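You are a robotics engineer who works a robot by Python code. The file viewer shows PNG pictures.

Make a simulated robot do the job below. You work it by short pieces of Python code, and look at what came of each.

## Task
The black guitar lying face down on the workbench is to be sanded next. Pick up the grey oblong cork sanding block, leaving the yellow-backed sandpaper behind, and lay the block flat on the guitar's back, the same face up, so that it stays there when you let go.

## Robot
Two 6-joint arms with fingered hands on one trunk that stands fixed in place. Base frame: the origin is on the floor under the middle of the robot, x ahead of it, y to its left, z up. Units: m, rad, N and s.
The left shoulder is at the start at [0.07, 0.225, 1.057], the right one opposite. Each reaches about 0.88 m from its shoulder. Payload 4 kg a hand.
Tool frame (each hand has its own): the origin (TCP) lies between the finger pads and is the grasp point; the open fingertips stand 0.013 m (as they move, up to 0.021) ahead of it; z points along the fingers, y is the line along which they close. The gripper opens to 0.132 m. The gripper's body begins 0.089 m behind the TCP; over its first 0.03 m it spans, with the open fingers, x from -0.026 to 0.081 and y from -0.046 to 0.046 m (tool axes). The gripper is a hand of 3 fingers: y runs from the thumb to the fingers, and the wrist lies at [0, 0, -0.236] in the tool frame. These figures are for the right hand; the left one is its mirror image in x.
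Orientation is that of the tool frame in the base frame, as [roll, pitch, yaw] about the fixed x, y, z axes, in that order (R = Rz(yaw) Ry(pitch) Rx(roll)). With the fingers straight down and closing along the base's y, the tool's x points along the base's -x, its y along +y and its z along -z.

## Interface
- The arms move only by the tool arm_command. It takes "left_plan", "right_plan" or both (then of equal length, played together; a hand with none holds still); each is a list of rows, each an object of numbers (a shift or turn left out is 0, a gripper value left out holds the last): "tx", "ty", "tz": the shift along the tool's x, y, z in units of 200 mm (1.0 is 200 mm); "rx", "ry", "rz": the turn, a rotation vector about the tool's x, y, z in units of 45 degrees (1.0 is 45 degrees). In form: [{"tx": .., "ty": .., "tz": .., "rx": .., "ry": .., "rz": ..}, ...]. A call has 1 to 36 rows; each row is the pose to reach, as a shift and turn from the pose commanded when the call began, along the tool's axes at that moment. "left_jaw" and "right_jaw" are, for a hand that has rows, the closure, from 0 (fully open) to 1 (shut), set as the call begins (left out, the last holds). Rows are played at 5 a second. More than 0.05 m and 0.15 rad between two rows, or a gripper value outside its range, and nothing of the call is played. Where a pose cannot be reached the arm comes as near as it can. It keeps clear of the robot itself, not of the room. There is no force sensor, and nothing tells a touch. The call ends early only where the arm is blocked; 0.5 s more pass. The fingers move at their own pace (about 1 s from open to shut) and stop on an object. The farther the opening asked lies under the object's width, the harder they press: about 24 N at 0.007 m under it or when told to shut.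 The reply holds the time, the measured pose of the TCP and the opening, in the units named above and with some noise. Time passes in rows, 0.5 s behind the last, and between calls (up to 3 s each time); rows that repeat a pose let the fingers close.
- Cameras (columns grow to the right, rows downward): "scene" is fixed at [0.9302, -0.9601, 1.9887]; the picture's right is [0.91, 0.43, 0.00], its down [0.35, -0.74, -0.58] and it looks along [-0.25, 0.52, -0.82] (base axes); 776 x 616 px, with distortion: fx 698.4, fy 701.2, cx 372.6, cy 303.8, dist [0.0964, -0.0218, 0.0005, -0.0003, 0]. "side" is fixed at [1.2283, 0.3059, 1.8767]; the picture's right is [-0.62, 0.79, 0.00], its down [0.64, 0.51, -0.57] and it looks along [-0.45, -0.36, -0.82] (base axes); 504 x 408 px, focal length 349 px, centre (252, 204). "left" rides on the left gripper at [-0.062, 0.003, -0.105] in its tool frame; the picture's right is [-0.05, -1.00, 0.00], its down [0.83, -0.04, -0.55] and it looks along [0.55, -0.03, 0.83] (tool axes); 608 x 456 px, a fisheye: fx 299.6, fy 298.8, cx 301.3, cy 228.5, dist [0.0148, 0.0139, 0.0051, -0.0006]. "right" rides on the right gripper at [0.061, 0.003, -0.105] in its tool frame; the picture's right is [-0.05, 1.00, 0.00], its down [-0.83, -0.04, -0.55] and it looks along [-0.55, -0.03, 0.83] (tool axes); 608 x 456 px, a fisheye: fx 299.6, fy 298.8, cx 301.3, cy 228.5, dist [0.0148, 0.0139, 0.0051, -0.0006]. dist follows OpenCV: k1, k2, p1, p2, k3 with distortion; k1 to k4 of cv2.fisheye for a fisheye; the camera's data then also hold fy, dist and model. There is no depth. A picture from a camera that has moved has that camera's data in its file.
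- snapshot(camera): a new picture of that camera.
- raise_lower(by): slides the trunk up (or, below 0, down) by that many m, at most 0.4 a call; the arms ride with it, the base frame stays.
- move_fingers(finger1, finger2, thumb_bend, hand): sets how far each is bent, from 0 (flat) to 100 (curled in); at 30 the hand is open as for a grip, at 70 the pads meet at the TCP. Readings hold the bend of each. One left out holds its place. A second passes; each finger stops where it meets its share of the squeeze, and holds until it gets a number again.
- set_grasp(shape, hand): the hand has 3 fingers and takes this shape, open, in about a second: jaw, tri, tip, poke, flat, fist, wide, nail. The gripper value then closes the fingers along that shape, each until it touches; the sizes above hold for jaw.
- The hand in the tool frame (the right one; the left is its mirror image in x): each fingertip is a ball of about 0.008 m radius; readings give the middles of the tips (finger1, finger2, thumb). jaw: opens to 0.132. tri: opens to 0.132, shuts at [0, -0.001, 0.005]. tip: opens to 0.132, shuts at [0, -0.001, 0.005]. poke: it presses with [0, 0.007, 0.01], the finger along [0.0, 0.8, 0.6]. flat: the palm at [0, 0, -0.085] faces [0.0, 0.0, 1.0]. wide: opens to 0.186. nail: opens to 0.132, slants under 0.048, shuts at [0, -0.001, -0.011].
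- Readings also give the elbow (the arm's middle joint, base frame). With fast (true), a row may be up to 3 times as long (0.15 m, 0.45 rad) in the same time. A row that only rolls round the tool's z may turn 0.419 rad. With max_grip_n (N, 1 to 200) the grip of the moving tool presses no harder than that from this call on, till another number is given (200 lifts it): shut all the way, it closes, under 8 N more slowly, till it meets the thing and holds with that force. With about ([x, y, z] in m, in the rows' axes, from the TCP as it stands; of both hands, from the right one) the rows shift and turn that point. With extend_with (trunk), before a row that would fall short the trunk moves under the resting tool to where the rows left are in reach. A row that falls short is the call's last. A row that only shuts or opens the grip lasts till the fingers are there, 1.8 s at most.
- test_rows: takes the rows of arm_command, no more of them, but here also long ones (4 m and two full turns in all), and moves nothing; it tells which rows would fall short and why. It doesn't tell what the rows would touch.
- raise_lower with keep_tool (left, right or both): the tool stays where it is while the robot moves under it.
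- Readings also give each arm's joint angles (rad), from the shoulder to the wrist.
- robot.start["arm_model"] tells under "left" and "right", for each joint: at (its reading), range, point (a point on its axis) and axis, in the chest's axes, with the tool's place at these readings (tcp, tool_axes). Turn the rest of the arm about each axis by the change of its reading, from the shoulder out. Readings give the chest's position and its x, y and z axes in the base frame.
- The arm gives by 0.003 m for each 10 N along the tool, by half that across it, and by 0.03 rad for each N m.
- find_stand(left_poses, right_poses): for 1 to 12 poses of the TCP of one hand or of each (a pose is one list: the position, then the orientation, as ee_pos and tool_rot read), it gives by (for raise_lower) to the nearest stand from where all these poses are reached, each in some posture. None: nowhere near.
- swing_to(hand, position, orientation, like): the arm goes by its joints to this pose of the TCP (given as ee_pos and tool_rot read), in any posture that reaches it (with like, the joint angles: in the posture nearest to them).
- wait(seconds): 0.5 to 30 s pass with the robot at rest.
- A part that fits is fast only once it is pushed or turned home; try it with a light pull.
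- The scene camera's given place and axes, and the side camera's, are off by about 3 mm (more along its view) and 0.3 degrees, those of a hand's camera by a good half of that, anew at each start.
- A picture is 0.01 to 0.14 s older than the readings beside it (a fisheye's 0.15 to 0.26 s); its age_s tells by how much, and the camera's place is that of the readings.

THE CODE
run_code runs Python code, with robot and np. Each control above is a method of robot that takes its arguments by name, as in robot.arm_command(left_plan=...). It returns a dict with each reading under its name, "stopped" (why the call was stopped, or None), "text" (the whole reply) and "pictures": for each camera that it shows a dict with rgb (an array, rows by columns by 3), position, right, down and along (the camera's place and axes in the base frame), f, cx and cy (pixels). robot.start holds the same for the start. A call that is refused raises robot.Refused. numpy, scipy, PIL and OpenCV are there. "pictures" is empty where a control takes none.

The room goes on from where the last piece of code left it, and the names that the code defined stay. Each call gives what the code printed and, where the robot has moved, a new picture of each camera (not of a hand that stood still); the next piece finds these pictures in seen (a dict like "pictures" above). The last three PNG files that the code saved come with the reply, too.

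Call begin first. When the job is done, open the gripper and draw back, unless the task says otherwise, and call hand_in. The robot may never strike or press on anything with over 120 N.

Request:
begin()

```text
The code runs in /workdir/runs/start0.
time_s: 0.0
left_ee_pos: [0.5673, 0.048, 1.1773]
left_tool_rot: [-3.141, -0.002, -3.134]
left_width: 0.132
left_shape: jaw
left_bend: [30.0, 30.0, 30.0]
left_fingertips: [[-0.0117, 0.0746, 0.0044], [0.0121, 0.0739, 0.0042], [-0.0001, -0.0751, 0.0037]]
left_joint angles: [2.595, -0.307, 0.0, 0.696, 0.269, -1.85, 1.822]
left_elbow: [0.2547, 0.1274, 1.3067]
right_ee_pos: [0.4315, -0.4707, 1.2234]
right_tool_rot: [-3.14, -0.048, -3.139]
right_width: 0.1319
right_shape: jaw
right_bend: [30.0, 30.0, 30.0]
right_fingertips: [[0.0118, 0.0744, 0.0049], [-0.0123, 0.074, 0.005], [-0.0004, -0.0757, 0.0042]]
right_joint angles: [3.0, 0.492, 0.0, 1.011, -0.534, -1.951, -1.85]
right_elbow: [0.143, -0.3784, 1.3322]
trunk travel left (down, up): [-0.59, 0.25]
chest position: [0.0199, -0.0003, 1.0569]
chest axes: [[0.9998, -0.0003, -0.0191], [0.0003, 1.0, 0.0], [0.0191, 0.0, 0.9998]]
at 0 s; pictures: scene, right, left, side
```

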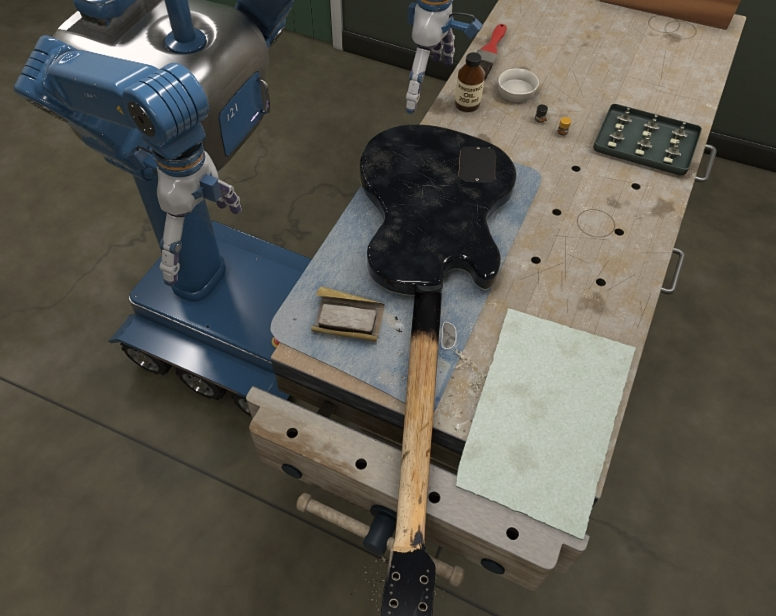

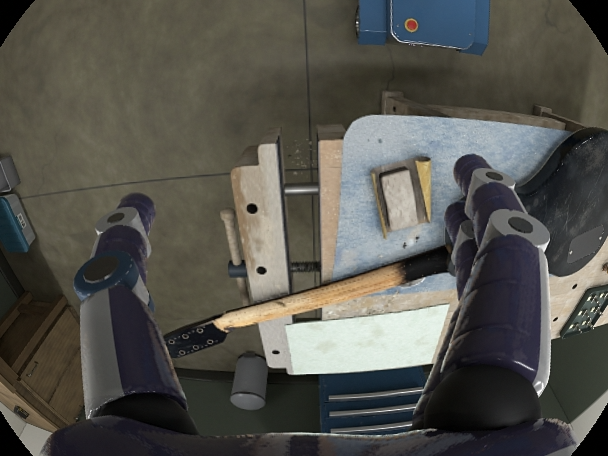

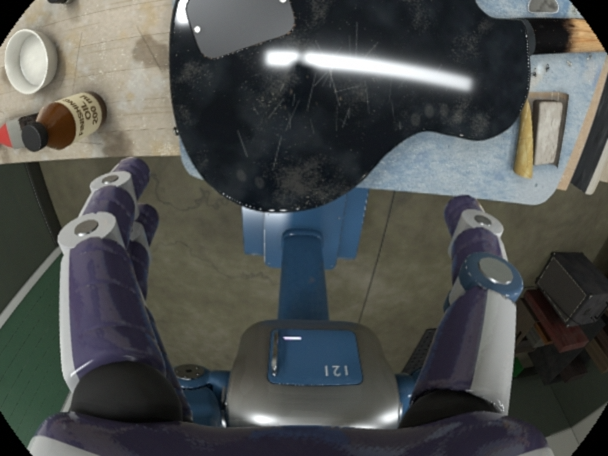

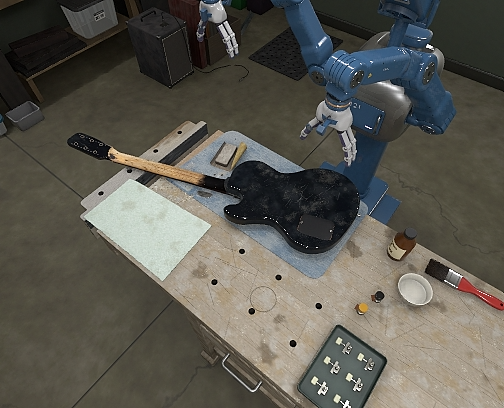

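```python
from PIL import Image
import cv2
S=robot.start
for k,v in S.items():
    if k not in('pictures','text'): print(k,v)
for n,p in S['pictures'].items():
    print(n,{k:v for k,v in p.items() if k!='rgb'})
def crop(p,box,s,name):
    im=Image.fromarray(p['rgb']).crop(box); im=im.resize((im.width*s,im.height*s),Image.BICUBIC); im.save(name)
P=S['pictures']
crop(P['scene'],(290,260,420,370),7,'a.png')
crop(P['right'],(350,135,460,255),7,'b.png')
crop(P['left'],(490,70,600,200),7,'c.png')
```

```text
stopped None
time_s 0.0
left_ee_pos [0.5673, 0.048, 1.1773]
left_tool_rot [-3.141, -0.002, -3.134]
left_width 0.132
left_shape jaw
left_bend [30.0, 30.0, 30.0]
left_fingertips [[-0.0117, 0.0746, 0.0044], [0.0121, 0.0739, 0.0042], [-0.0001, -0.0751, 0.0037]]
left_joint angles [2.595, -0.307, 0.0, 0.696, 0.269, -1.85, 1.822]
left_elbow [0.2547, 0.1274, 1.3067]
right_ee_pos [0.4315, -0.4707, 1.2234]
right_tool_rot [-3.14, -0.048, -3.139]
right_width 0.1319
right_shape jaw
right_bend [30.0, 30.0, 30.0]
right_fingertips [[0.0118, 0.0744, 0.0049], [-0.0123, 0.074, 0.005], [-0.0004, -0.0757, 0.0042]]
right_joint angles [3.0, 0.492, 0.0, 1.011, -0.534, -1.951, -1.85]
right_elbow [0.143, -0.3784, 1.3322]
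trunk travel left (down, up) [-0.59, 0.25]
chest position [0.0199, -0.0003, 1.0569]
chest axes [[0.9998, -0.0003, -0.0191], [0.0003, 1.0, 0.0], [0.0191, 0.0, 0.9998]]
arm_model {'left': {'at': [2.59548, -0.30683, 0.0, 0.69621, 0.26948, -1.8497, 1.82177], 'range': [[-1.15192, 2.96706], [-0.40143, 2.56563], [0.0, 0.0], [0.03491, 2.51327], [-2.86234, 2.86234], [-2.00713, 2.00713], [-3.00197, 3.00197]], 'point': [[0.0498, 0.155, 0.0014], [0.0498, 0.225, 0.0014], [0.0962, 0.1958, 0.0811], [0.2303, 0.1276, 0.2521], [0.3133, 0.0983, 0.311], [0.5124, 0.0482, 0.3778], [0.5144, 0.0482, 0.3229]], 'axis': [[0.0, -1.0, 0.0], [-0.8644, 0.0, 0.5029], [0.0, 0.0, 0.0], [0.1519, 0.9533, 0.261], [-0.9221, 0.2317, -0.3098], [-0.2411, -0.9705, -0.0081], [-0.037, 0.0008, 0.9993]], 'slides': [False, False, False, False, False, False, False], 'tcp': [0.5211, 0.0481, 0.1417], 'tool_axes': [[-0.9993, -0.0072, -0.037], [-0.0072, 1.0, -0.0011], [0.037, -0.0008, -0.9993]]}, 'right': {'at': [3.00092, 0.49288, 0.0, 1.01037, -0.5339, -1.95128, -1.8504], 'range': [[-1.15192, 2.96706], [-0.40143, 2.56563], [0.0, 0.0], [0.03491, 2.51327], [-2.86234, 2.86234], [-2.00713, 2.00713], [-3.00197, 3.00197]], 'point': [[0.0498, -0.155, 0.0014], [0.0498, -0.225, 0.0014], [0.0601, -0.2708, 0.086], [0.114, -0.3776, 0.2798], [0.1921, -0.4152, 0.3408], [0.3858, -0.4695, 0.4189], [0.3852, -0.4696, 0.3639]], 'axis': [[0.0, -1.0, 0.0], [0.9926, 0.0, -0.1212], [0.0, 0.0, 0.0], [0.0574, 0.881, 0.4697], [0.8975, -0.2515, 0.3622], [-0.2719, -0.9623, 0.0055], [-0.0111, -0.0026, -0.9999]], 'slides': [False, False, False, False, False, False, False], 'tcp': [0.3832, -0.4701, 0.1826], 'tool_axes': [[-0.9999, -0.0042, 0.0111], [-0.0042, 1.0, -0.0025], [-0.0111, -0.0026, -0.9999]]}}
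scene {'position': array([ 0.9302, -0.9601,  1.9887]), 'right': array([0.9051, 0.4253, 0.    ]), 'down': array([ 0.3473, -0.7391, -0.5772]), 'along': array([-0.2455,  0.5224, -0.8166]), 'f': 698.4, 'cx': 372.6, 'cy': 303.8, 'fy': 701.2, 'dist': array([ 0.0964, -0.0218,  0.0005, -0.0003,  0.    ]), 'model': 'radial', 'age_s': 0.104}
right {'position': array([ 0.3745, -0.4672,  1.3324]), 'right': array([ 0.0463,  0.9989, -0.0056]), 'down': array([ 0.8571, -0.0369,  0.5138]), 'along': array([ 0.513 , -0.0286, -0.8579]), 'f': 299.6, 'cx': 301.3, 'cy': 228.5, 'fy': 298.8, 'dist': array([ 0.0148,  0.0139,  0.0051, -0.0006]), 'model': 'fisheye', 'age_s': 0.176}
left {'position': array([0.6284, 0.0528, 1.2827]), 'right': array([ 5.880e-02, -9.983e-01, -6.000e-04]), 'down': array([-0.83  , -0.0492,  0.5556]), 'along': array([-0.5547, -0.0321, -0.8315]), 'f': 299.6, 'cx': 301.3, 'cy': 228.5, 'fy': 298.8, 'dist': array([ 0.0148,  0.0139,  0.0051, -0.0006]), 'model': 'fisheye', 'age_s': 0.196}
side {'position': array([1.2283, 0.3059, 1.8767]), 'right': array([-0.6192,  0.7852,  0.    ]), 'down': array([ 0.6426,  0.5068, -0.5746]), 'along': array([-0.4512, -0.3558, -0.8184]), 'f': 349.3, 'cx': 252.0, 'cy': 204.0, 'age_s': 0.122}
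at 0 s; pictures: a.png, b.png, c.png
```

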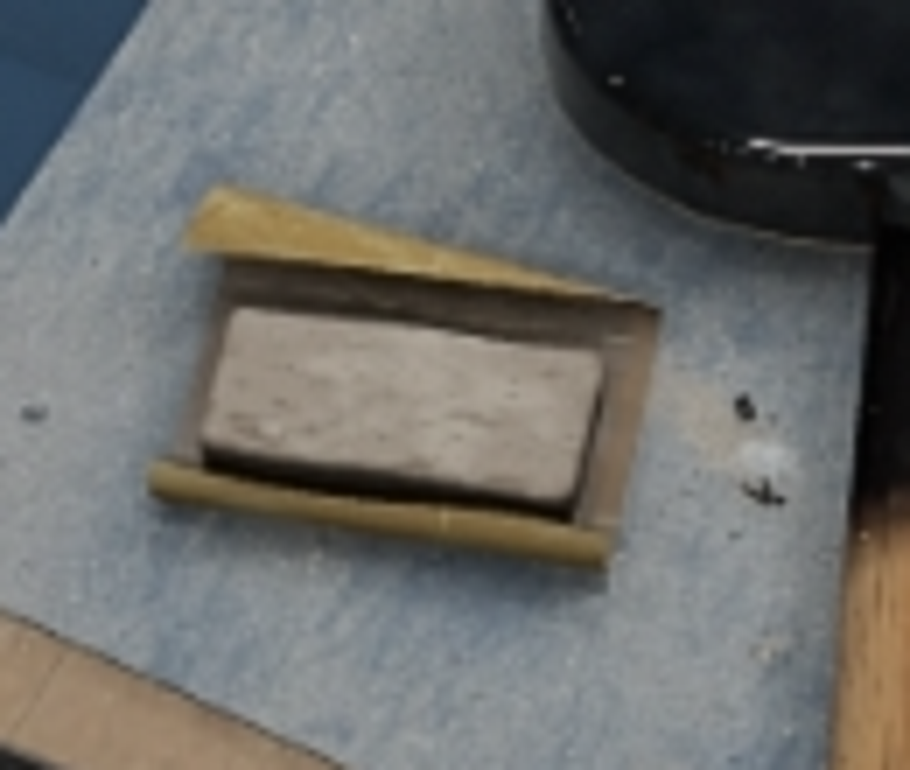

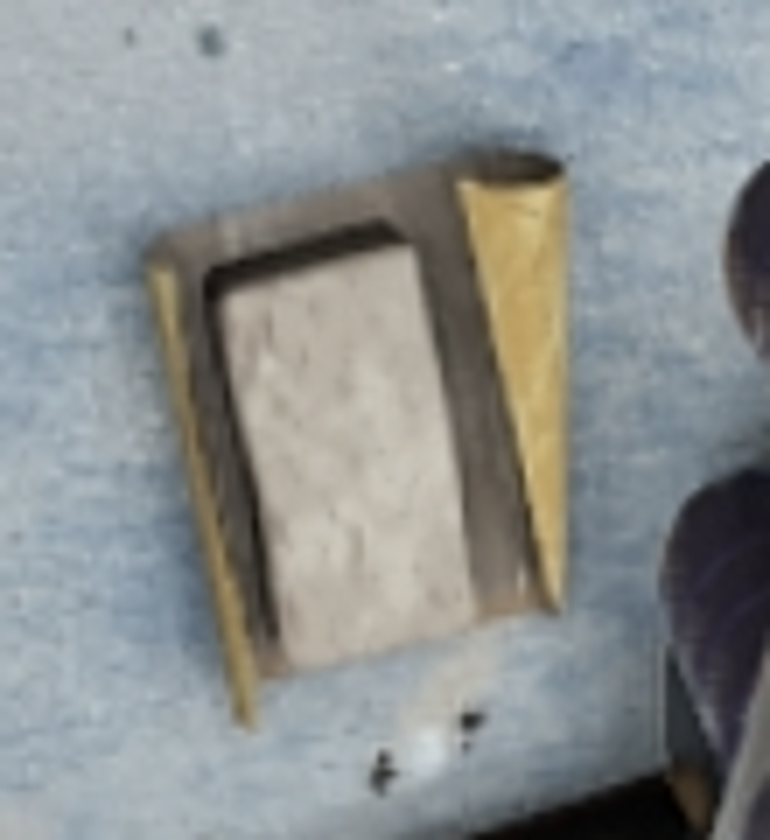

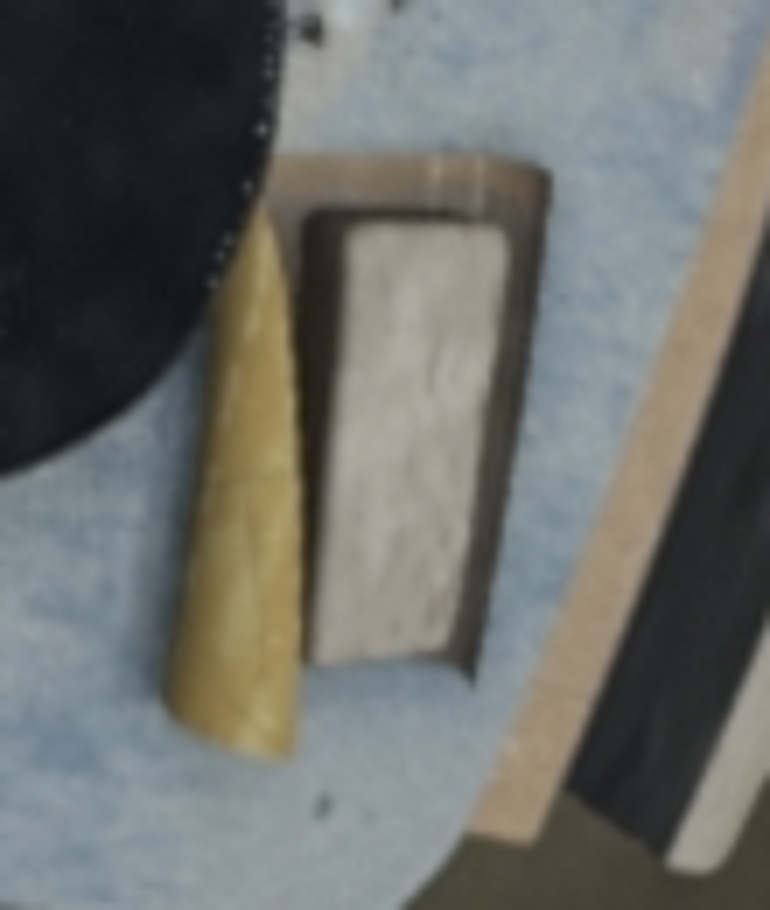

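```python
from scipy.spatial.transform import Rotation as Rot
def ray(p,u,v):
    K=np.array([[p['f'],0,p['cx']],[0,p.get('fy',p['f']),p['cy']],[0,0,1.]])
    pt=np.array([[[u,v]]],float)
    m=p.get('model')
    if m=='fisheye': q=cv2.fisheye.undistortPoints(pt,K,np.array(p['dist'],float))[0,0]
    elif m=='radial': q=cv2.undistortPoints(pt,K,np.array(p['dist'],float))[0,0]
    else: q=[(u-p['cx'])/p['f'],(v-p['cy'])/p['f']]
    d=q[0]*np.array(p['right'])+q[1]*np.array(p['down'])+np.array(p['along'])
    return np.array(p['position'],float),d/np.linalg.norm(d)
def proj(p,X):
    X=np.atleast_2d(np.array(X,float))-np.array(p['position'])
    C=np.stack([X@np.array(p['right']),X@np.array(p['down']),X@np.array(p['along'])],1)
    K=np.array([[p['f'],0,p['cx']],[0,p.get('fy',p['f']),p['cy']],[0,0,1.]])
    m=p.get('model')
    if m=='fisheye': return cv2.fisheye.projectPoints(C[None],np.zeros(3),np.zeros(3),K,np.array(p['dist'],float))[0][0]
    return cv2.projectPoints(C,np.zeros(3),np.zeros(3),K,np.array(p['dist'],float) if m=='radial' else np.zeros(5))[0][:,0]
def tri(obs):
    A=np.zeros((3,3));b=np.zeros(3);rs=[ray(*o) for o in obs]
    for o,d in rs:
        M=np.eye(3)-np.outer(d,d);A+=M;b+=M@o
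    X=np.linalg.solve(A,b)
    return X,[float(np.linalg.norm(np.cross(X-o,d))) for o,d in rs]
def onz(p,u,v,z):
    o,d=ray(p,u,v);return o+d*(z-o[2])/d[2]
np.set_printoptions(precision=4,suppress=True)
def un(box,s,x,y): return box[0]+(x+.5)/s-.5,box[1]+(y+.5)/s-.5
A=lambda x,y:(P['scene'],*un((290,260),7,x,y))
B=lambda x,y:(P['right'],*un((350,135),7,x,y))
C=lambda x,y:(P['left'],*un((490,70),7,x,y))
cs=[]
for o in [[A(232,307),B(413,242),C(312,665)],[A(603,350),B(478,622),C(347,227)],[A(575,503),B(287,672),C(510,227)],[A(200,440),B(218,298),C(450,648)]]:
    X,e=tri(o);cs.append(X);print(X,np.round(e,4))
cs=np.array(cs)
print([np.linalg.norm(cs[i]-cs[(i+1)%4]) for i in range(4)],cs.mean(0))
print('mat spot',tri([A(35,411),B(210,41),C(324,805)]))
print('mat spot',tri([A(745,406),B(470,720),C(311,30)]))
print('curl',tri([A(188,248),B(461,183),C(295,760)]))
crop(P['scene'],(340,105,540,315),5,'a.png')
crop(P['side'],(195,130,375,270),5,'b.png')
crop(P['left'],(150,0,560,230),3,'c.png')
```

```text
[ 0.5251 -0.3154  0.9198] [0.0012 0.0012 0.0023]
[ 0.6208 -0.2859  0.9193] [0.0012 0.0007 0.0016]
[ 0.6333 -0.3329  0.9192] [0.0006 0.0011 0.0009]
[ 0.5372 -0.3578  0.9203] [0.0011 0.0008 0.0014]
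[np.float64(0.10005999499066767), np.float64(0.04856381693158467), np.float64(0.09926624022303583), np.float64(0.04404163317323927)] [ 0.5791 -0.323   0.9196]
mat spot (array([ 0.4857, -0.3574,  0.9004]), [0.0013938144031001613, 0.0010953391826590028, 0.0018366206788991396])
mat spot (array([ 0.6584, -0.2766,  0.904 ]), [0.001235740494972296, 0.0006329184925316036, 0.0013173529654933792])
curl (array([ 0.5078, -0.3097,  0.9305]), [0.0005454724496845054, 0.0009072023714988316, 0.0006008990681178354])
at 0 s; pictures: a.png, b.png, c.png
```

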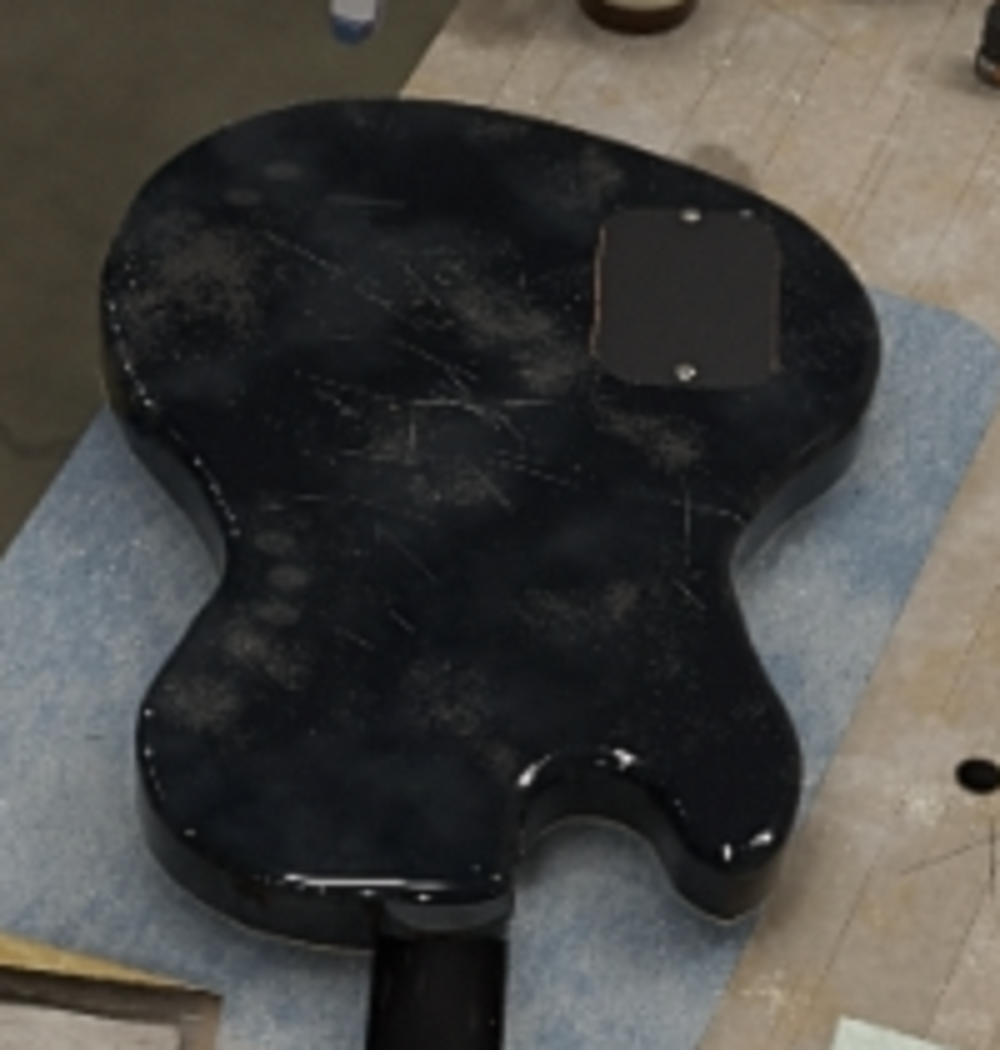

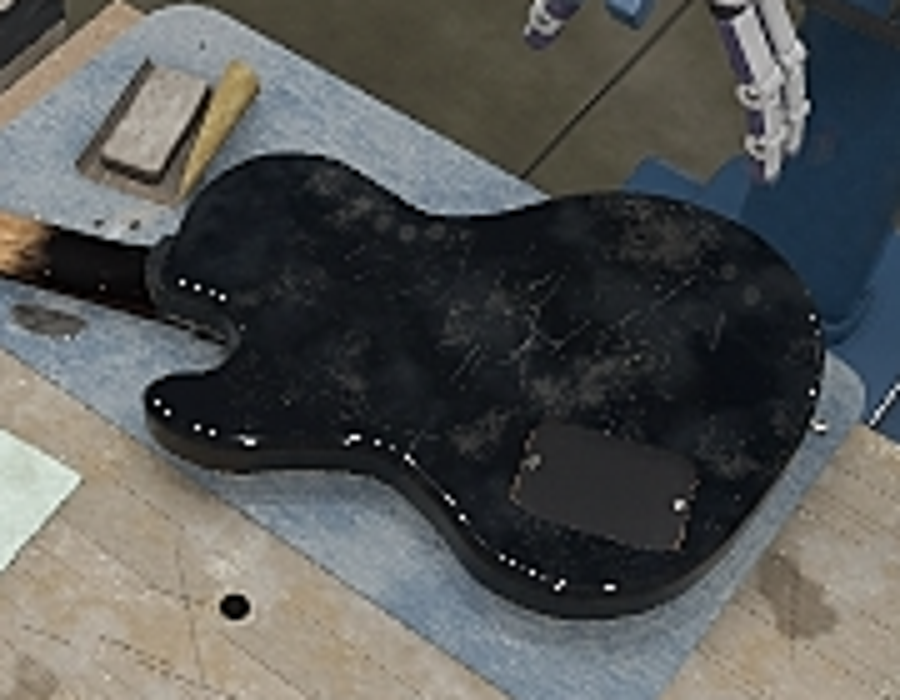

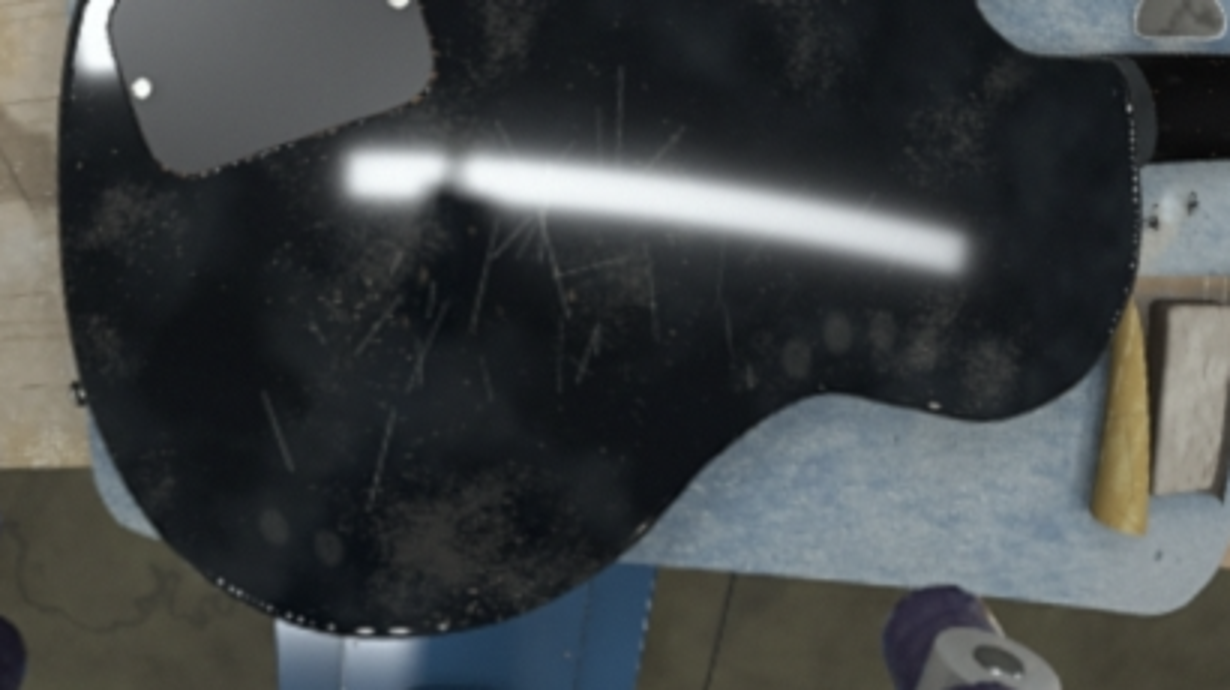

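```python
A=lambda x,y:(P['scene'],*un((340,105),5,x,y))
D=lambda x,y:(P['side'],*un((195,130),5,x,y))
C=lambda x,y:(P['left'],*un((150,0),3,x,y))
G=[]
for nm,o in [('screw1',[A(691,215),D(680,505),C(141,88)]),('screw2',[A(685,373),D(533,462),C(398,1)]),
 ('fp1',[A(277,543),D(436,231),C(796,357)]),('fp2',[A(288,577),D(408,233),C(837,331)]),('fp3',[A(283,611),D(383,224),C(881,330)]),
 ('fp4',[A(283,171),D(752,294),C(273,526)]),('fp5',[A(243,198),D(729,271),C(329,547)])]:
    X,e=tri(o);G.append(X);print(nm,X,np.round(e,4))
for xy in [(430,480),(420,560),(400,650),(400,350),(225,570),(735,560),(440,880)]:
    print(xy,onz(*A(*xy),0.95))
ax=(cs[1]-cs[0]+cs[2]-cs[3]);print(np.degrees(np.arctan2(ax[1],ax[0])))
def Rdown(yaw_y):
    # tool z down; tool y pointing along heading yaw_y
    y=np.array([np.cos(yaw_y),np.sin(yaw_y),0]);z=np.array([0,0,-1.]);return np.stack([np.cross(y,z),y,z],1)
for h in (16,196):
    R=Rdown(np.radians(h));e=Rot.from_matrix(R).as_euler('xyz')
    print(h,R,e)
    for pos in ([.579,-.323,.912],[.579,-.323,1.05],[.61,-.05,.96],[.61,-.05,1.08]):
        print(pos,robot.find_stand(right_poses=[list(pos)+list(e)]))
```

```text
screw1 [0.6525 0.1585 0.962 ] [0.0013 0.002  0.0025]
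screw2 [0.6816 0.0717 0.9601] [0.0007 0.0026 0.003 ]
fp1 [ 0.5676 -0.0829  0.9577] [0.0004 0.0035 0.0036]
fp2 [ 0.5797 -0.0974  0.9572] [0.0014 0.0031 0.0034]
fp3 [ 0.5843 -0.1151  0.9579] [0.0005 0.0032 0.003 ]
fp4 [0.4839 0.1127 0.9606] [0.0018 0.0024 0.0038]
fp5 [0.4751 0.0907 0.9594] [0.0017 0.0025 0.0036]
(430, 480) [ 0.6066 -0.0189  0.95  ]
(420, 560) [ 0.6198 -0.0605  0.95  ]
(400, 650) [ 0.6309 -0.1072  0.95  ]
(400, 350) [0.5669 0.0436 0.95  ]
(225, 570) [ 0.5516 -0.0983  0.95  ]
(735, 560) [ 0.7332 -0.0077  0.95  ]
(440, 880) [ 0.6883 -0.2043  0.95  ]
15.835150341122791
16 [[-0.2756  0.9613  0.    ]
 [ 0.9613  0.2756  0.    ]
 [ 0.      0.     -1.    ]] [3.1416 0.     1.85  ]
[0.579, -0.323, 0.912] {'stopped': None, 'text': 'by: 0.1', 'by': 0.1, 'pictures': {}}
[0.579, -0.323, 1.05] {'stopped': None, 'text': 'by: 0.2', 'by': 0.2, 'pictures': {}}
[0.61, -0.05, 0.96] {'stopped': None, 'text': 'by: None', 'by': None, 'pictures': {}}
[0.61, -0.05, 1.08] {'stopped': None, 'text': 'by: None', 'by': None, 'pictures': {}}
196 [[ 0.2756 -0.9613  0.    ]
 [-0.9613 -0.2756  0.    ]
 [ 0.      0.     -1.    ]] [-3.1416  0.     -1.2915]
[0.579, -0.323, 0.912] {'stopped': None, 'text': 'by: 0.1', 'by': 0.1, 'pictures': {}}
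[0.579, -0.323, 1.05] {'stopped': None, 'text': 'by: 0.2', 'by': 0.2, 'pictures': {}}
[0.61, -0.05, 0.96] {'stopped': None, 'text': 'by: None', 'by': None, 'pictures': {}}
[0.61, -0.05, 1.08] {'stopped': None, 'text': 'by: None', 'by': None, 'pictures': {}}
at 0 s; pictures: scene, side
```

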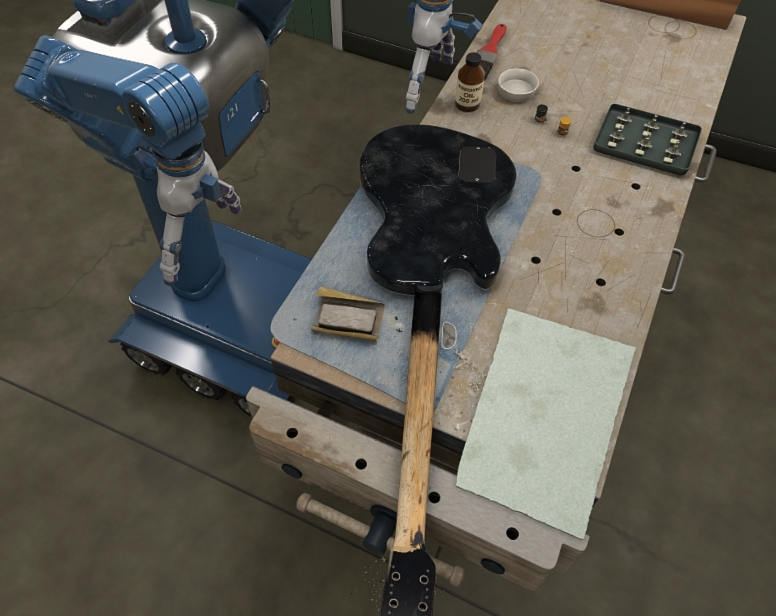

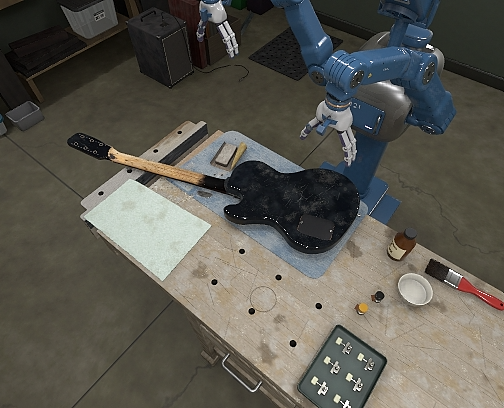

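```python
from scipy.optimize import least_squares
AM=S['arm_model']
def fk(hand,q,st,allp=False):
    m=AM[hand];T=np.eye(4);pts=[]
    for i in range(7):
        a=np.array(m['axis'][i]);p=np.array(m['point'][i]);pts.append(T[:3,:3]@p+T[:3,3])
        if np.linalg.norm(a)<.5: continue
        Ri=Rot.from_rotvec(a/np.linalg.norm(a)*(q[i]-m['at'][i])).as_matrix()
        Ti=np.eye(4);Ti[:3,:3]=Ri;Ti[:3,3]=p-Ri@p;T=T@Ti
    Cx=np.array(st['chest axes']).T;c=np.array(st['chest position'])
    pos=c+Cx@(T[:3,:3]@np.array(m['tcp'])+T[:3,3]);R=Cx@T[:3,:3]@np.array(m['tool_axes']).T
    if allp: return pos,R,[c+Cx@p for p in pts]
    return pos,R
for h in('left','right'):
    print(fk(h,S[h+'_joint angles'],S,True), S[h+'_ee_pos'],Rot.from_euler('xyz',S[h+'_tool_rot']).as_matrix())
def pose(st,h): return np.array(st[h+'_ee_pos']),Rot.from_euler('xyz',st[h+'_tool_rot']).as_matrix()
def row(p0,R0,p,R):
    t=R0.T@(np.array(p)-p0)/0.2;r=Rot.from_matrix(R0.T@R).as_rotvec()/(np.pi/4)
    return dict(tx=float(t[0]),ty=float(t[1]),tz=float(t[2]),rx=float(r[0]),ry=float(r[1]),rz=float(r[2]))
p0,R0=pose(S,'right')
for h in (16,196):
    R=Rdown(np.radians(h))
    r=robot.test_rows(right_plan=[row(p0,R0,p,R) for p in ([.5,-.4,1.15],[.579,-.323,1.05],[.579,-.323,.912],[.579,-.323,1.05],[.61,-.07,1.05],[.61,-.07,.97])])
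    print(h,r['text'])
```

```text
(array([0.5436, 0.0477, 1.1884]), array([[-0.9998, -0.0071,  0.0174],
       [-0.0071,  1.    , -0.0002],
       [-0.0175, -0.0003, -0.9998]]), [array([0.0698, 0.1547, 1.0573]), array([0.0698, 0.2247, 1.0573]), array([0.1177, 0.1955, 1.1361]), array([0.2551, 0.1272, 1.3044]), array([0.3392, 0.0978, 1.3617]), array([0.5396, 0.0476, 1.4246]), array([0.5405, 0.0477, 1.3697])]) [0.5673, 0.048, 1.1773] [[-1.     -0.0076 -0.002 ]
 [-0.0076  1.     -0.0006]
 [ 0.002  -0.0006 -1.    ]]
(array([ 0.4066, -0.4703,  1.2319]), array([[-0.9995, -0.0039, -0.0314],
       [-0.0039,  1.    , -0.0036],
       [ 0.0314, -0.0034, -0.9994]]), [array([ 0.0697, -0.1553,  1.0573]), array([ 0.0696, -0.2253,  1.0573]), array([ 0.0816, -0.271 ,  1.1418]), array([ 0.1394, -0.3777,  1.3345]), array([ 0.2187, -0.4152,  1.3939]), array([ 0.414 , -0.4694,  1.4681]), array([ 0.4123, -0.4696,  1.4131])]) [0.4315, -0.4707, 1.2234] [[-0.9988 -0.0027 -0.048 ]
 [-0.0026  1.     -0.0017]
 [ 0.048  -0.0016 -0.9988]]
16 right hand would fall short: row 5, 6 (row 5: the arm would meet the robot's body; short by 0.015 m and 0.0 rad; the last pose is in reach with the trunk moved by -0.15 m; with extend_with the robot looks for a place from which the rows are in reach)
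right fingertips at the last pose, as now bent (base frame): [[0.675, -0.037, 0.965], [0.681, -0.06, 0.965], [0.535, -0.09, 0.966]]
196 right hand would fall short: row 1, 2, 3, 4, 5, 6 (row 1: joint 6 at its end (1 is at the shoulder); short by 0.037 m and 0.576 rad; no clear posture reaches the last pose from here; it does with the tool turned by [0.244, 0.07, 0.0] rad about the base axes; with extend_with the robot looks for a place from which the rows are in reach)
right fingertips at the last pose, as now bent (base frame): [[0.539, -0.101, 0.965], [0.533, -0.078, 0.965], [0.679, -0.049, 0.966]]
at 0 s; pictures: scene, side
```

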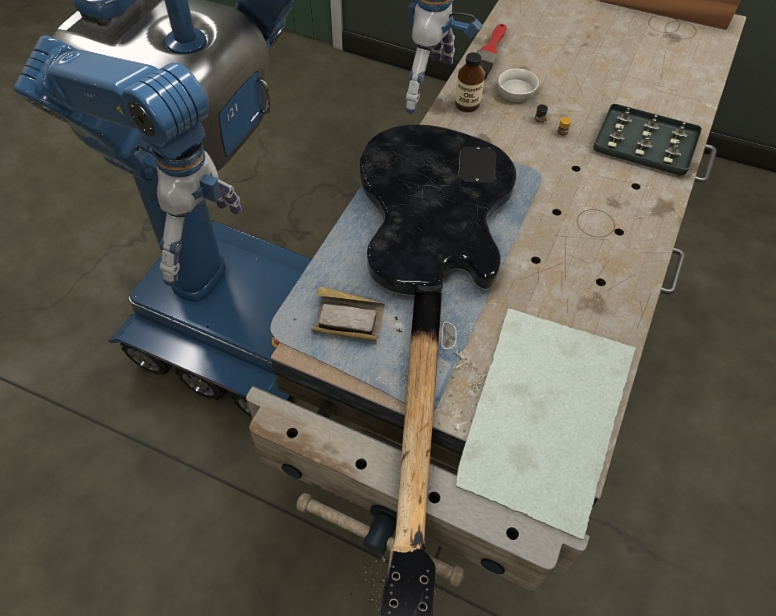

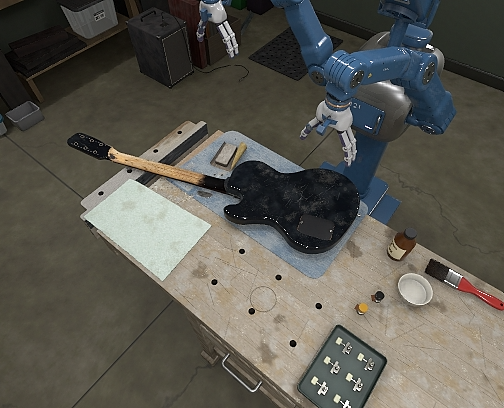

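```python
from scipy.spatial.transform import Slerp
cmd={h:pose(S,h) for h in('left','right')}
last=S
def show(r,h='right'):
    print('stopped',r['stopped'],'t',r.get('time_s'))
    for k in('ee_pos','tool_rot','width','bend','fingertips','joint angles'): print(' ',k,r.get(h+'_'+k))
def plan(h,wps,step=0.025,ast=0.1,hold=1):
    p0,R0=cmd[h];rows=[];pa,Ra=p0,R0
    for p,R in wps:
        p=np.array(p,float);R=Ra if R is None else R
        n=int(max(1,np.ceil(np.linalg.norm(p-pa)/step-1e-6),np.ceil(Rot.from_matrix(Ra.T@R).magnitude()/ast)))
        sl=Slerp([0,1],Rot.from_matrix([Ra,R]))
        for i in range(1,n+1): rows.append(row(p0,R0,pa+(p-pa)*i/n,sl(i/n).as_matrix()))
        pa,Ra=p,R
    rows+= [rows[-1]]*hold
    return rows,(pa,Ra)
def go(h,wps,step=0.025,ast=0.1,hold=1,jaw=None,**kw):
    global last
    rows,end=plan(h,wps,step,ast,hold)
    a={h+'_plan':rows}
    t=robot.test_rows(**a)['text']
    if 'would fall short' in t: print(t);return None
    if jaw is not None: a[h+'_jaw']=jaw
    r=robot.arm_command(**a,**kw);last=r
    cmd[h]=end if not r['stopped'] else pose(r,h)
    show(r,h);print('  err',np.array(r[h+'_ee_pos'])-end[0],Rot.from_matrix(pose(r,h)[1]@end[1].T).as_rotvec())
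    return r
r=go('left',[([0.53,0.20,1.20],None),([0.47,0.40,1.20],None)])
print(r and r['text'])
Rg=Rdown(np.radians(15.8))
r=go('right',[([0.579,-0.323,1.06],Rg)])
```

```text
stopped None t 4.6
  ee_pos [0.4699, 0.3995, 1.1972]
  tool_rot [-3.137, 0.002, -3.135]
  width 0.132
  bend [30.0, 30.0, 30.0]
  fingertips [[-0.0117, 0.0746, 0.0044], [0.0121, 0.0739, 0.0042], [-0.0001, -0.0751, 0.0037]]
  joint angles [3.0, 0.384, 0.0, 1.192, -0.382, -1.761, 1.436]
  err [-0.0001 -0.0005 -0.0028] [-0.004 -0.004 -0.001]
time_s: 4.6
left_ee_pos: [0.4699, 0.3995, 1.1972]
left_tool_rot: [-3.137, 0.002, -3.135]
left_width: 0.132
left_shape: jaw
left_bend: [30.0, 30.0, 30.0]
left_fingertips: [[-0.0117, 0.0746, 0.0044], [0.0121, 0.0739, 0.0042], [-0.0001, -0.0751, 0.0037]]
left_joint angles: [3.0, 0.384, 0.0, 1.192, -0.382, -1.761, 1.436]
left_elbow: [0.1415, 0.3465, 1.3487]
right_ee_pos: [0.4317, -0.4704, 1.2239]
right_tool_rot: [-3.138, -0.05, -3.135]
right_width: 0.1319
right_shape: jaw
right_bend: [30.0, 30.0, 30.0]
right_fingertips: [[0.0118, 0.0744, 0.0049], [-0.0123, 0.074, 0.005], [-0.0004, -0.0757, 0.0042]]
right_joint angles: [2.997, 0.49, 0.0, 1.005, -0.532, -1.953, -1.854]
right_elbow: [0.1407, -0.3757, 1.3358]
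left joints allow a turn about the tool's z of: [4.363, -1.571]
trunk travel left (down, up): [-0.59, 0.25]
chest position: [0.0209, -0.0004, 1.0559]
chest axes: [[0.9998, -0.0003, -0.0189], [0.0003, 1.0, -0.0002], [0.0189, 0.0002, 0.9998]]
stopped None t 8.5
  ee_pos [0.5779, -0.3232, 1.06]
  tool_rot [-3.141, 0.002, 1.847]
  width 0.1319
  bend [30.0, 30.0, 30.0]
  fingertips [[0.0118, 0.0744, 0.0049], [-0.0123, 0.074, 0.005], [-0.0004, -0.0757, 0.0042]]
  joint angles [2.686, 0.218, 0.0, 1.264, -0.199, -1.396, -0.344]
  err [-0.0011 -0.0002  0.    ] [-0.0021  0.      0.0004]
at 8 s; pictures: scene, right, left, side
```

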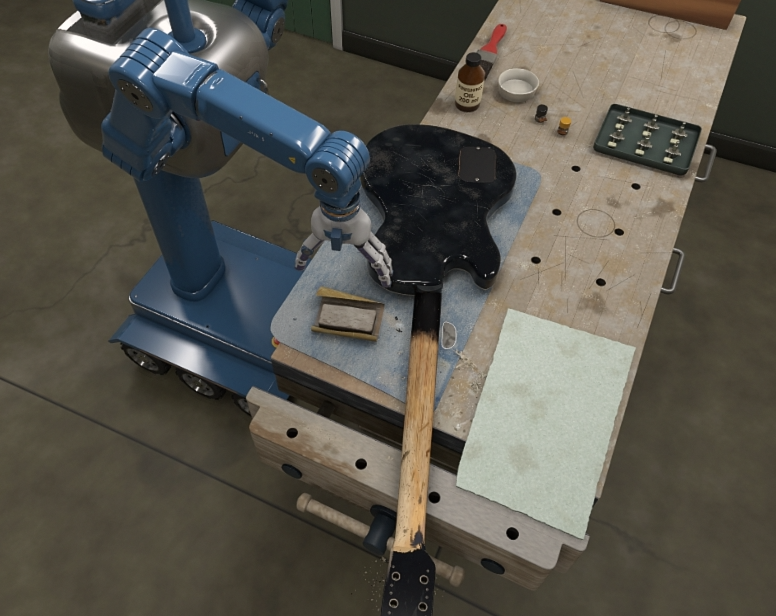

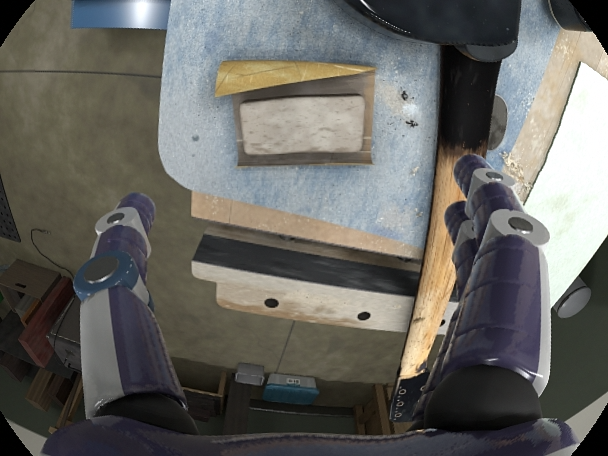

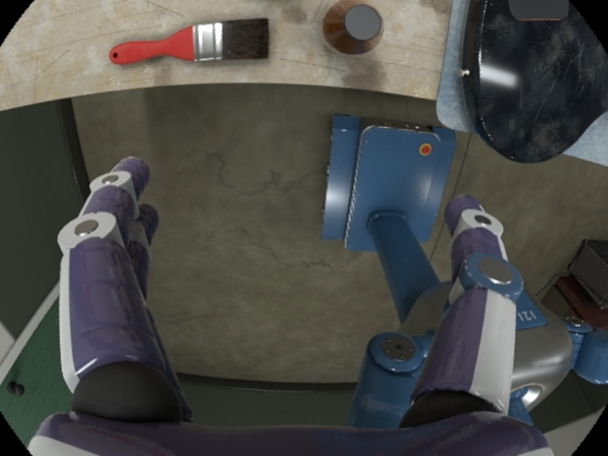

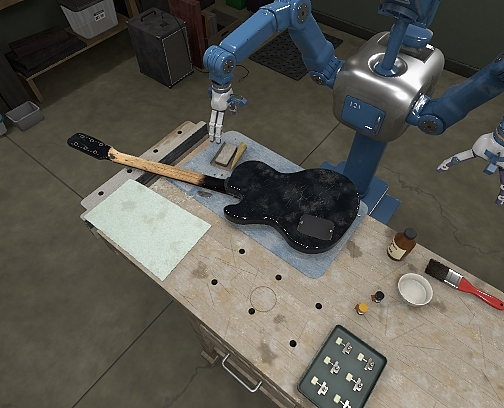

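```python
H1=seen['right']
crop(H1,(205,50,425,180),5,'a.png')
r=go('right',[([0.579,-0.323,0.99],Rg)])
H2=robot.snapshot(camera='right')['pictures']['right']
crop(H2,(170,60,450,240),4,'b.png')
p0,R0=cmd['right']
print(robot.test_rows(right_plan=[row(p0,R0,p,Rg) for p in ([.579,-.323,.915],[.579,-.323,1.05],[.61,-.05,1.05],[.61,-.05,.965])])['text'])
```

```text
stopped None t 9.7
  ee_pos [0.5759, -0.3227, 0.99]
  tool_rot [-3.141, 0.002, 1.848]
  width 0.1319
  bend [30.0, 30.0, 30.0]
  fingertips [[0.0118, 0.0744, 0.0049], [-0.0123, 0.074, 0.005], [-0.0004, -0.0757, 0.0042]]
  joint angles [2.648, 0.246, 0.0, 1.422, -0.232, -1.203, -0.316]
  err [-0.0031  0.0003  0.    ] [-0.0021  0.      0.0014]
right hand would fall short: row 3, 4 (row 3: the arm would meet the robot's body; short by 0.039 m and 0.0 rad; no clear posture reaches the last pose from here; it does with the tool turned by [0.244, 0.07, 0.0] rad about the base axes; with extend_with the robot looks for a place from which the rows are in reach)
right fingertips at the last pose, as now bent (base frame): [[0.675, -0.018, 0.96], [0.682, -0.041, 0.96], [0.535, -0.07, 0.961]]
at 10 s; pictures: scene, right, side, a.png, b.png
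```

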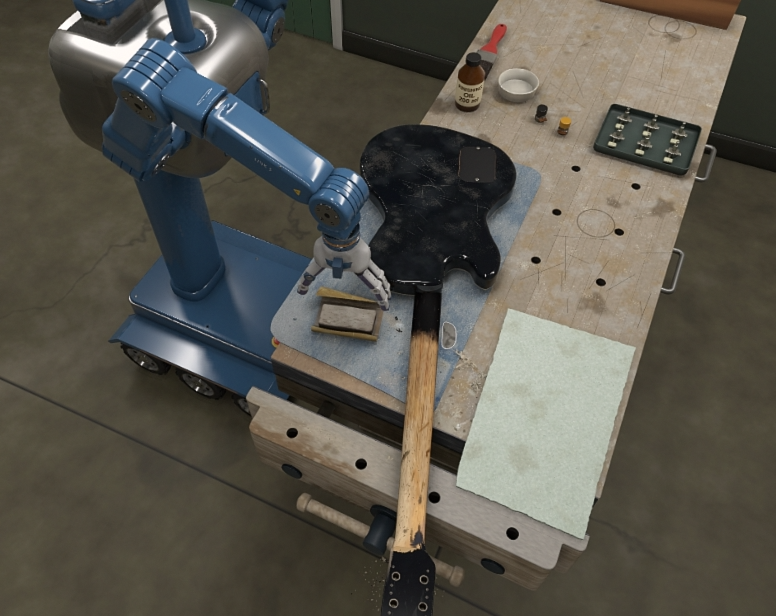

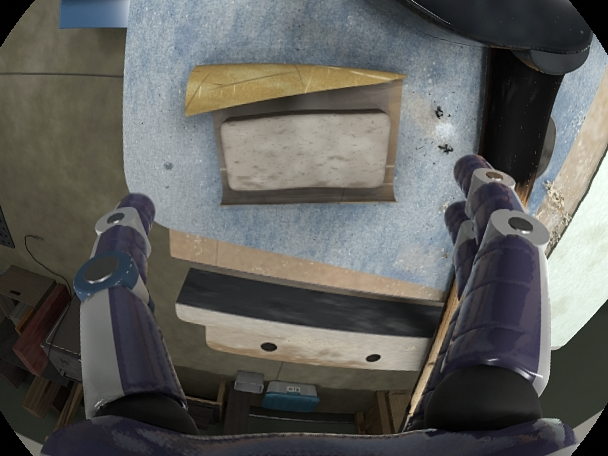

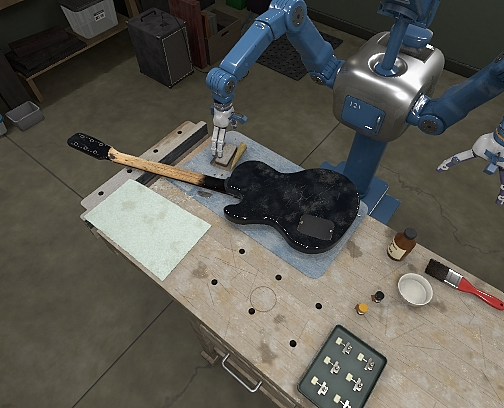

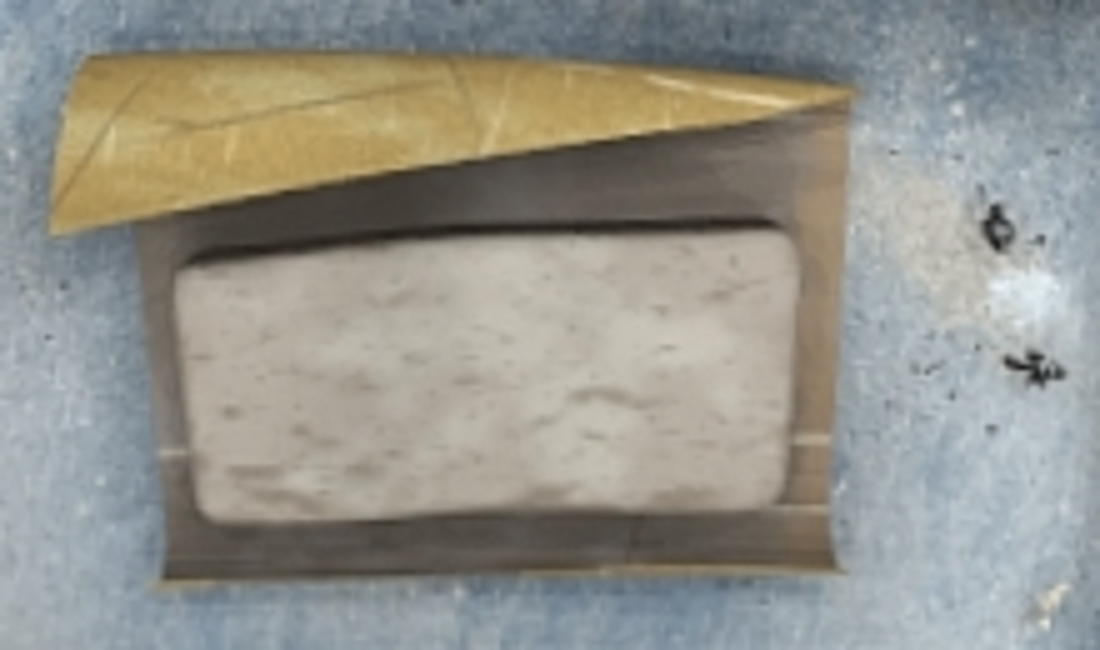

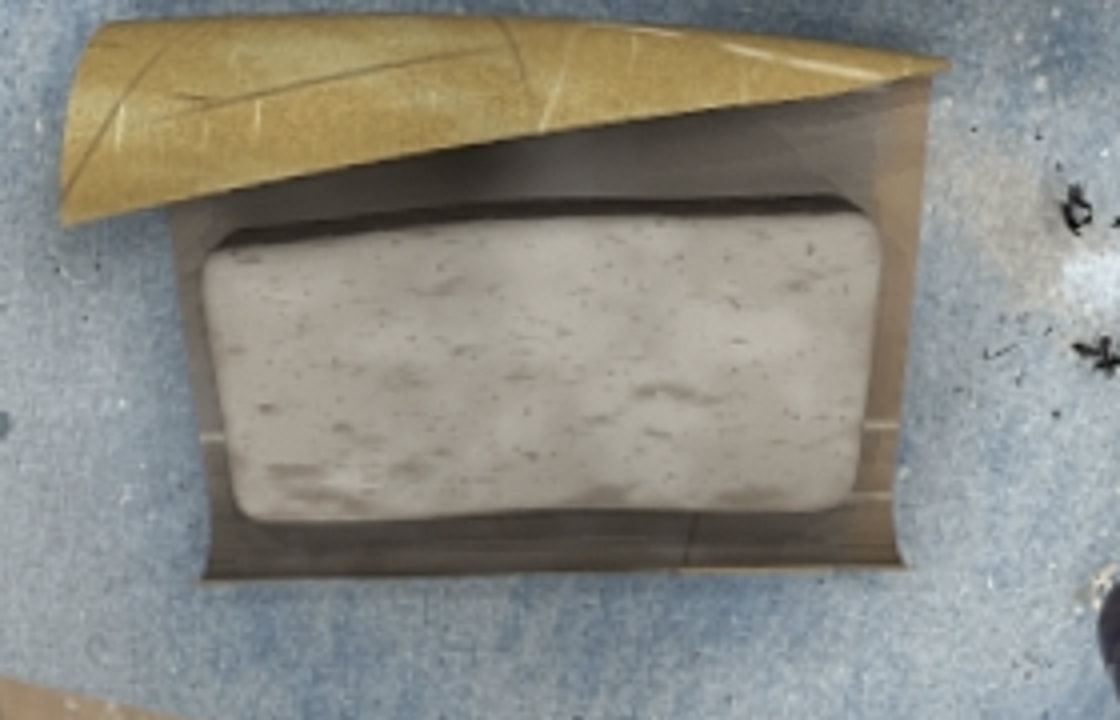

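```python
A1=lambda x,y:(H1,*un((205,50),5,x,y))
A2=lambda x,y:(H2,*un((170,60),4,x,y))
for z in (0.92,):
    c1=np.array([onz(*A1(*xy),z) for xy in[(172,265),(800,226),(787,509),(201,526)]])
    c2=np.array([onz(*A2(*xy),z) for xy in[(200,250),(882,210),(851,511),(240,526)]])
    for c in(c1,c2):
        ax=c[1]-c[0]+c[2]-c[3];print(c,c.mean(0),np.degrees(np.arctan2(ax[1],ax[0])),[round(np.linalg.norm(c[i]-c[(i+1)%4]),4) for i in range(4)])
As=lambda x,y:(P['scene'],*un((290,260),7,x,y))
Br=lambda x,y:(P['right'],*un((350,135),7,x,y))
print('top spot',tri([A1(231,411),A2(267,408)]))
print('curl tip',tri([A1(51,236),A2(62,226),As(188,248),Br(461,183)]))
print('curl far',tri([A1(860,93),A2(952,64),As(662,312),Br(560,612)]))
print('low near',tri([A1(157,587),A2(199,584),As(152,466),Br(160,268)]))
print('low far',tri([A1(847,573),A2(912,568),As(612,537),Br(250,728)]))
print('dirt',tri([A1(997,228),A2(1076,210),As(745,406),Br(470,720)]))
# top-down map
def topdown(p,z,x0=0.38,x1=0.85,y0=-0.42,y1=0.25,res=0.0007):
    xs=np.arange(x0,x1,res);ys=np.arange(y1,y0,-res);X,Y=np.meshgrid(xs,ys)
    uv=proj(p,np.stack([X.ravel(),Y.ravel(),np.full(X.size,z)],1)).reshape(*X.shape,2).astype(np.float32)
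    im=cv2.remap(p['rgb'],uv[...,0],uv[...,1],cv2.INTER_CUBIC)
    return im,lambda x,y:(int((x-x0)/res),int((y1-y)/res))
im,px=topdown(P['scene'],0.958);im=np.ascontiguousarray(im)
p0,R0=cmd['right']
for x in (0.58,0.61,0.64,0.67,0.70):
    s=''
    for y in (-0.16,-0.13,-0.10,-0.07,-0.04):
        t=robot.test_rows(right_plan=[row(p0,R0,p,Rg) for p in ([.579,-.323,1.03],[x,y,1.03],[x,y,.972])])['text']
        ok='would fall short' not in t;s+=' O' if ok else ' x'
        cv2.circle(im,px(x,y),5,(0,255,0) if ok else (255,0,0),-1)
    print(x,s)
Image.fromarray(im).save('a.png')
```

```text
[[ 0.5238 -0.3141  0.92  ]
 [ 0.6216 -0.2846  0.92  ]
 [ 0.6343 -0.3327  0.92  ]
 [ 0.5358 -0.359   0.92  ]] [ 0.5789 -0.3226  0.92  ] 15.888319892568807 [np.float64(0.1022), np.float64(0.0498), np.float64(0.1019), np.float64(0.0464)]
[[ 0.5221 -0.3132  0.92  ]
 [ 0.6199 -0.2841  0.92  ]
 [ 0.6321 -0.3332  0.92  ]
 [ 0.534  -0.3589  0.92  ]] [ 0.577  -0.3223  0.92  ] 15.63236181149024 [np.float64(0.102), np.float64(0.0506), np.float64(0.1014), np.float64(0.0471)]
top spot (array([ 0.537 , -0.3364,  0.9219]), [0.000878181983550553, 0.0008781819835507001])
curl tip (array([ 0.5062, -0.3098,  0.9315]), [0.0006390060365317318, 0.002287457414659768, 0.0024243796988012716, 0.00037055395187577723])
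curl far (array([ 0.6262, -0.2599,  0.9083]), [0.0013327434167627013, 0.0010675506144247377, 0.0008465462391514934, 0.001537848771655124])
low near (array([ 0.5291, -0.371 ,  0.9216]), [0.0008740832050575966, 0.0008925243255188944, 0.0006701032343074789, 0.0007109932927641967])
low far (array([ 0.6469, -0.3404,  0.9214]), [0.0011725654264890164, 0.0008668858497239672, 0.001331687568900129, 0.00123936390500485])
dirt (array([ 0.6583, -0.276 ,  0.904 ]), [0.001222317053756051, 0.000741091844530898, 0.0010211608528280752, 0.001109588518814974])
0.58  O O x x x
0.61  O O x x x
0.64  O O O x x
0.67  O O x x x
0.7  x x x x x
at 10 s; pictures: scene, side, a.png
```

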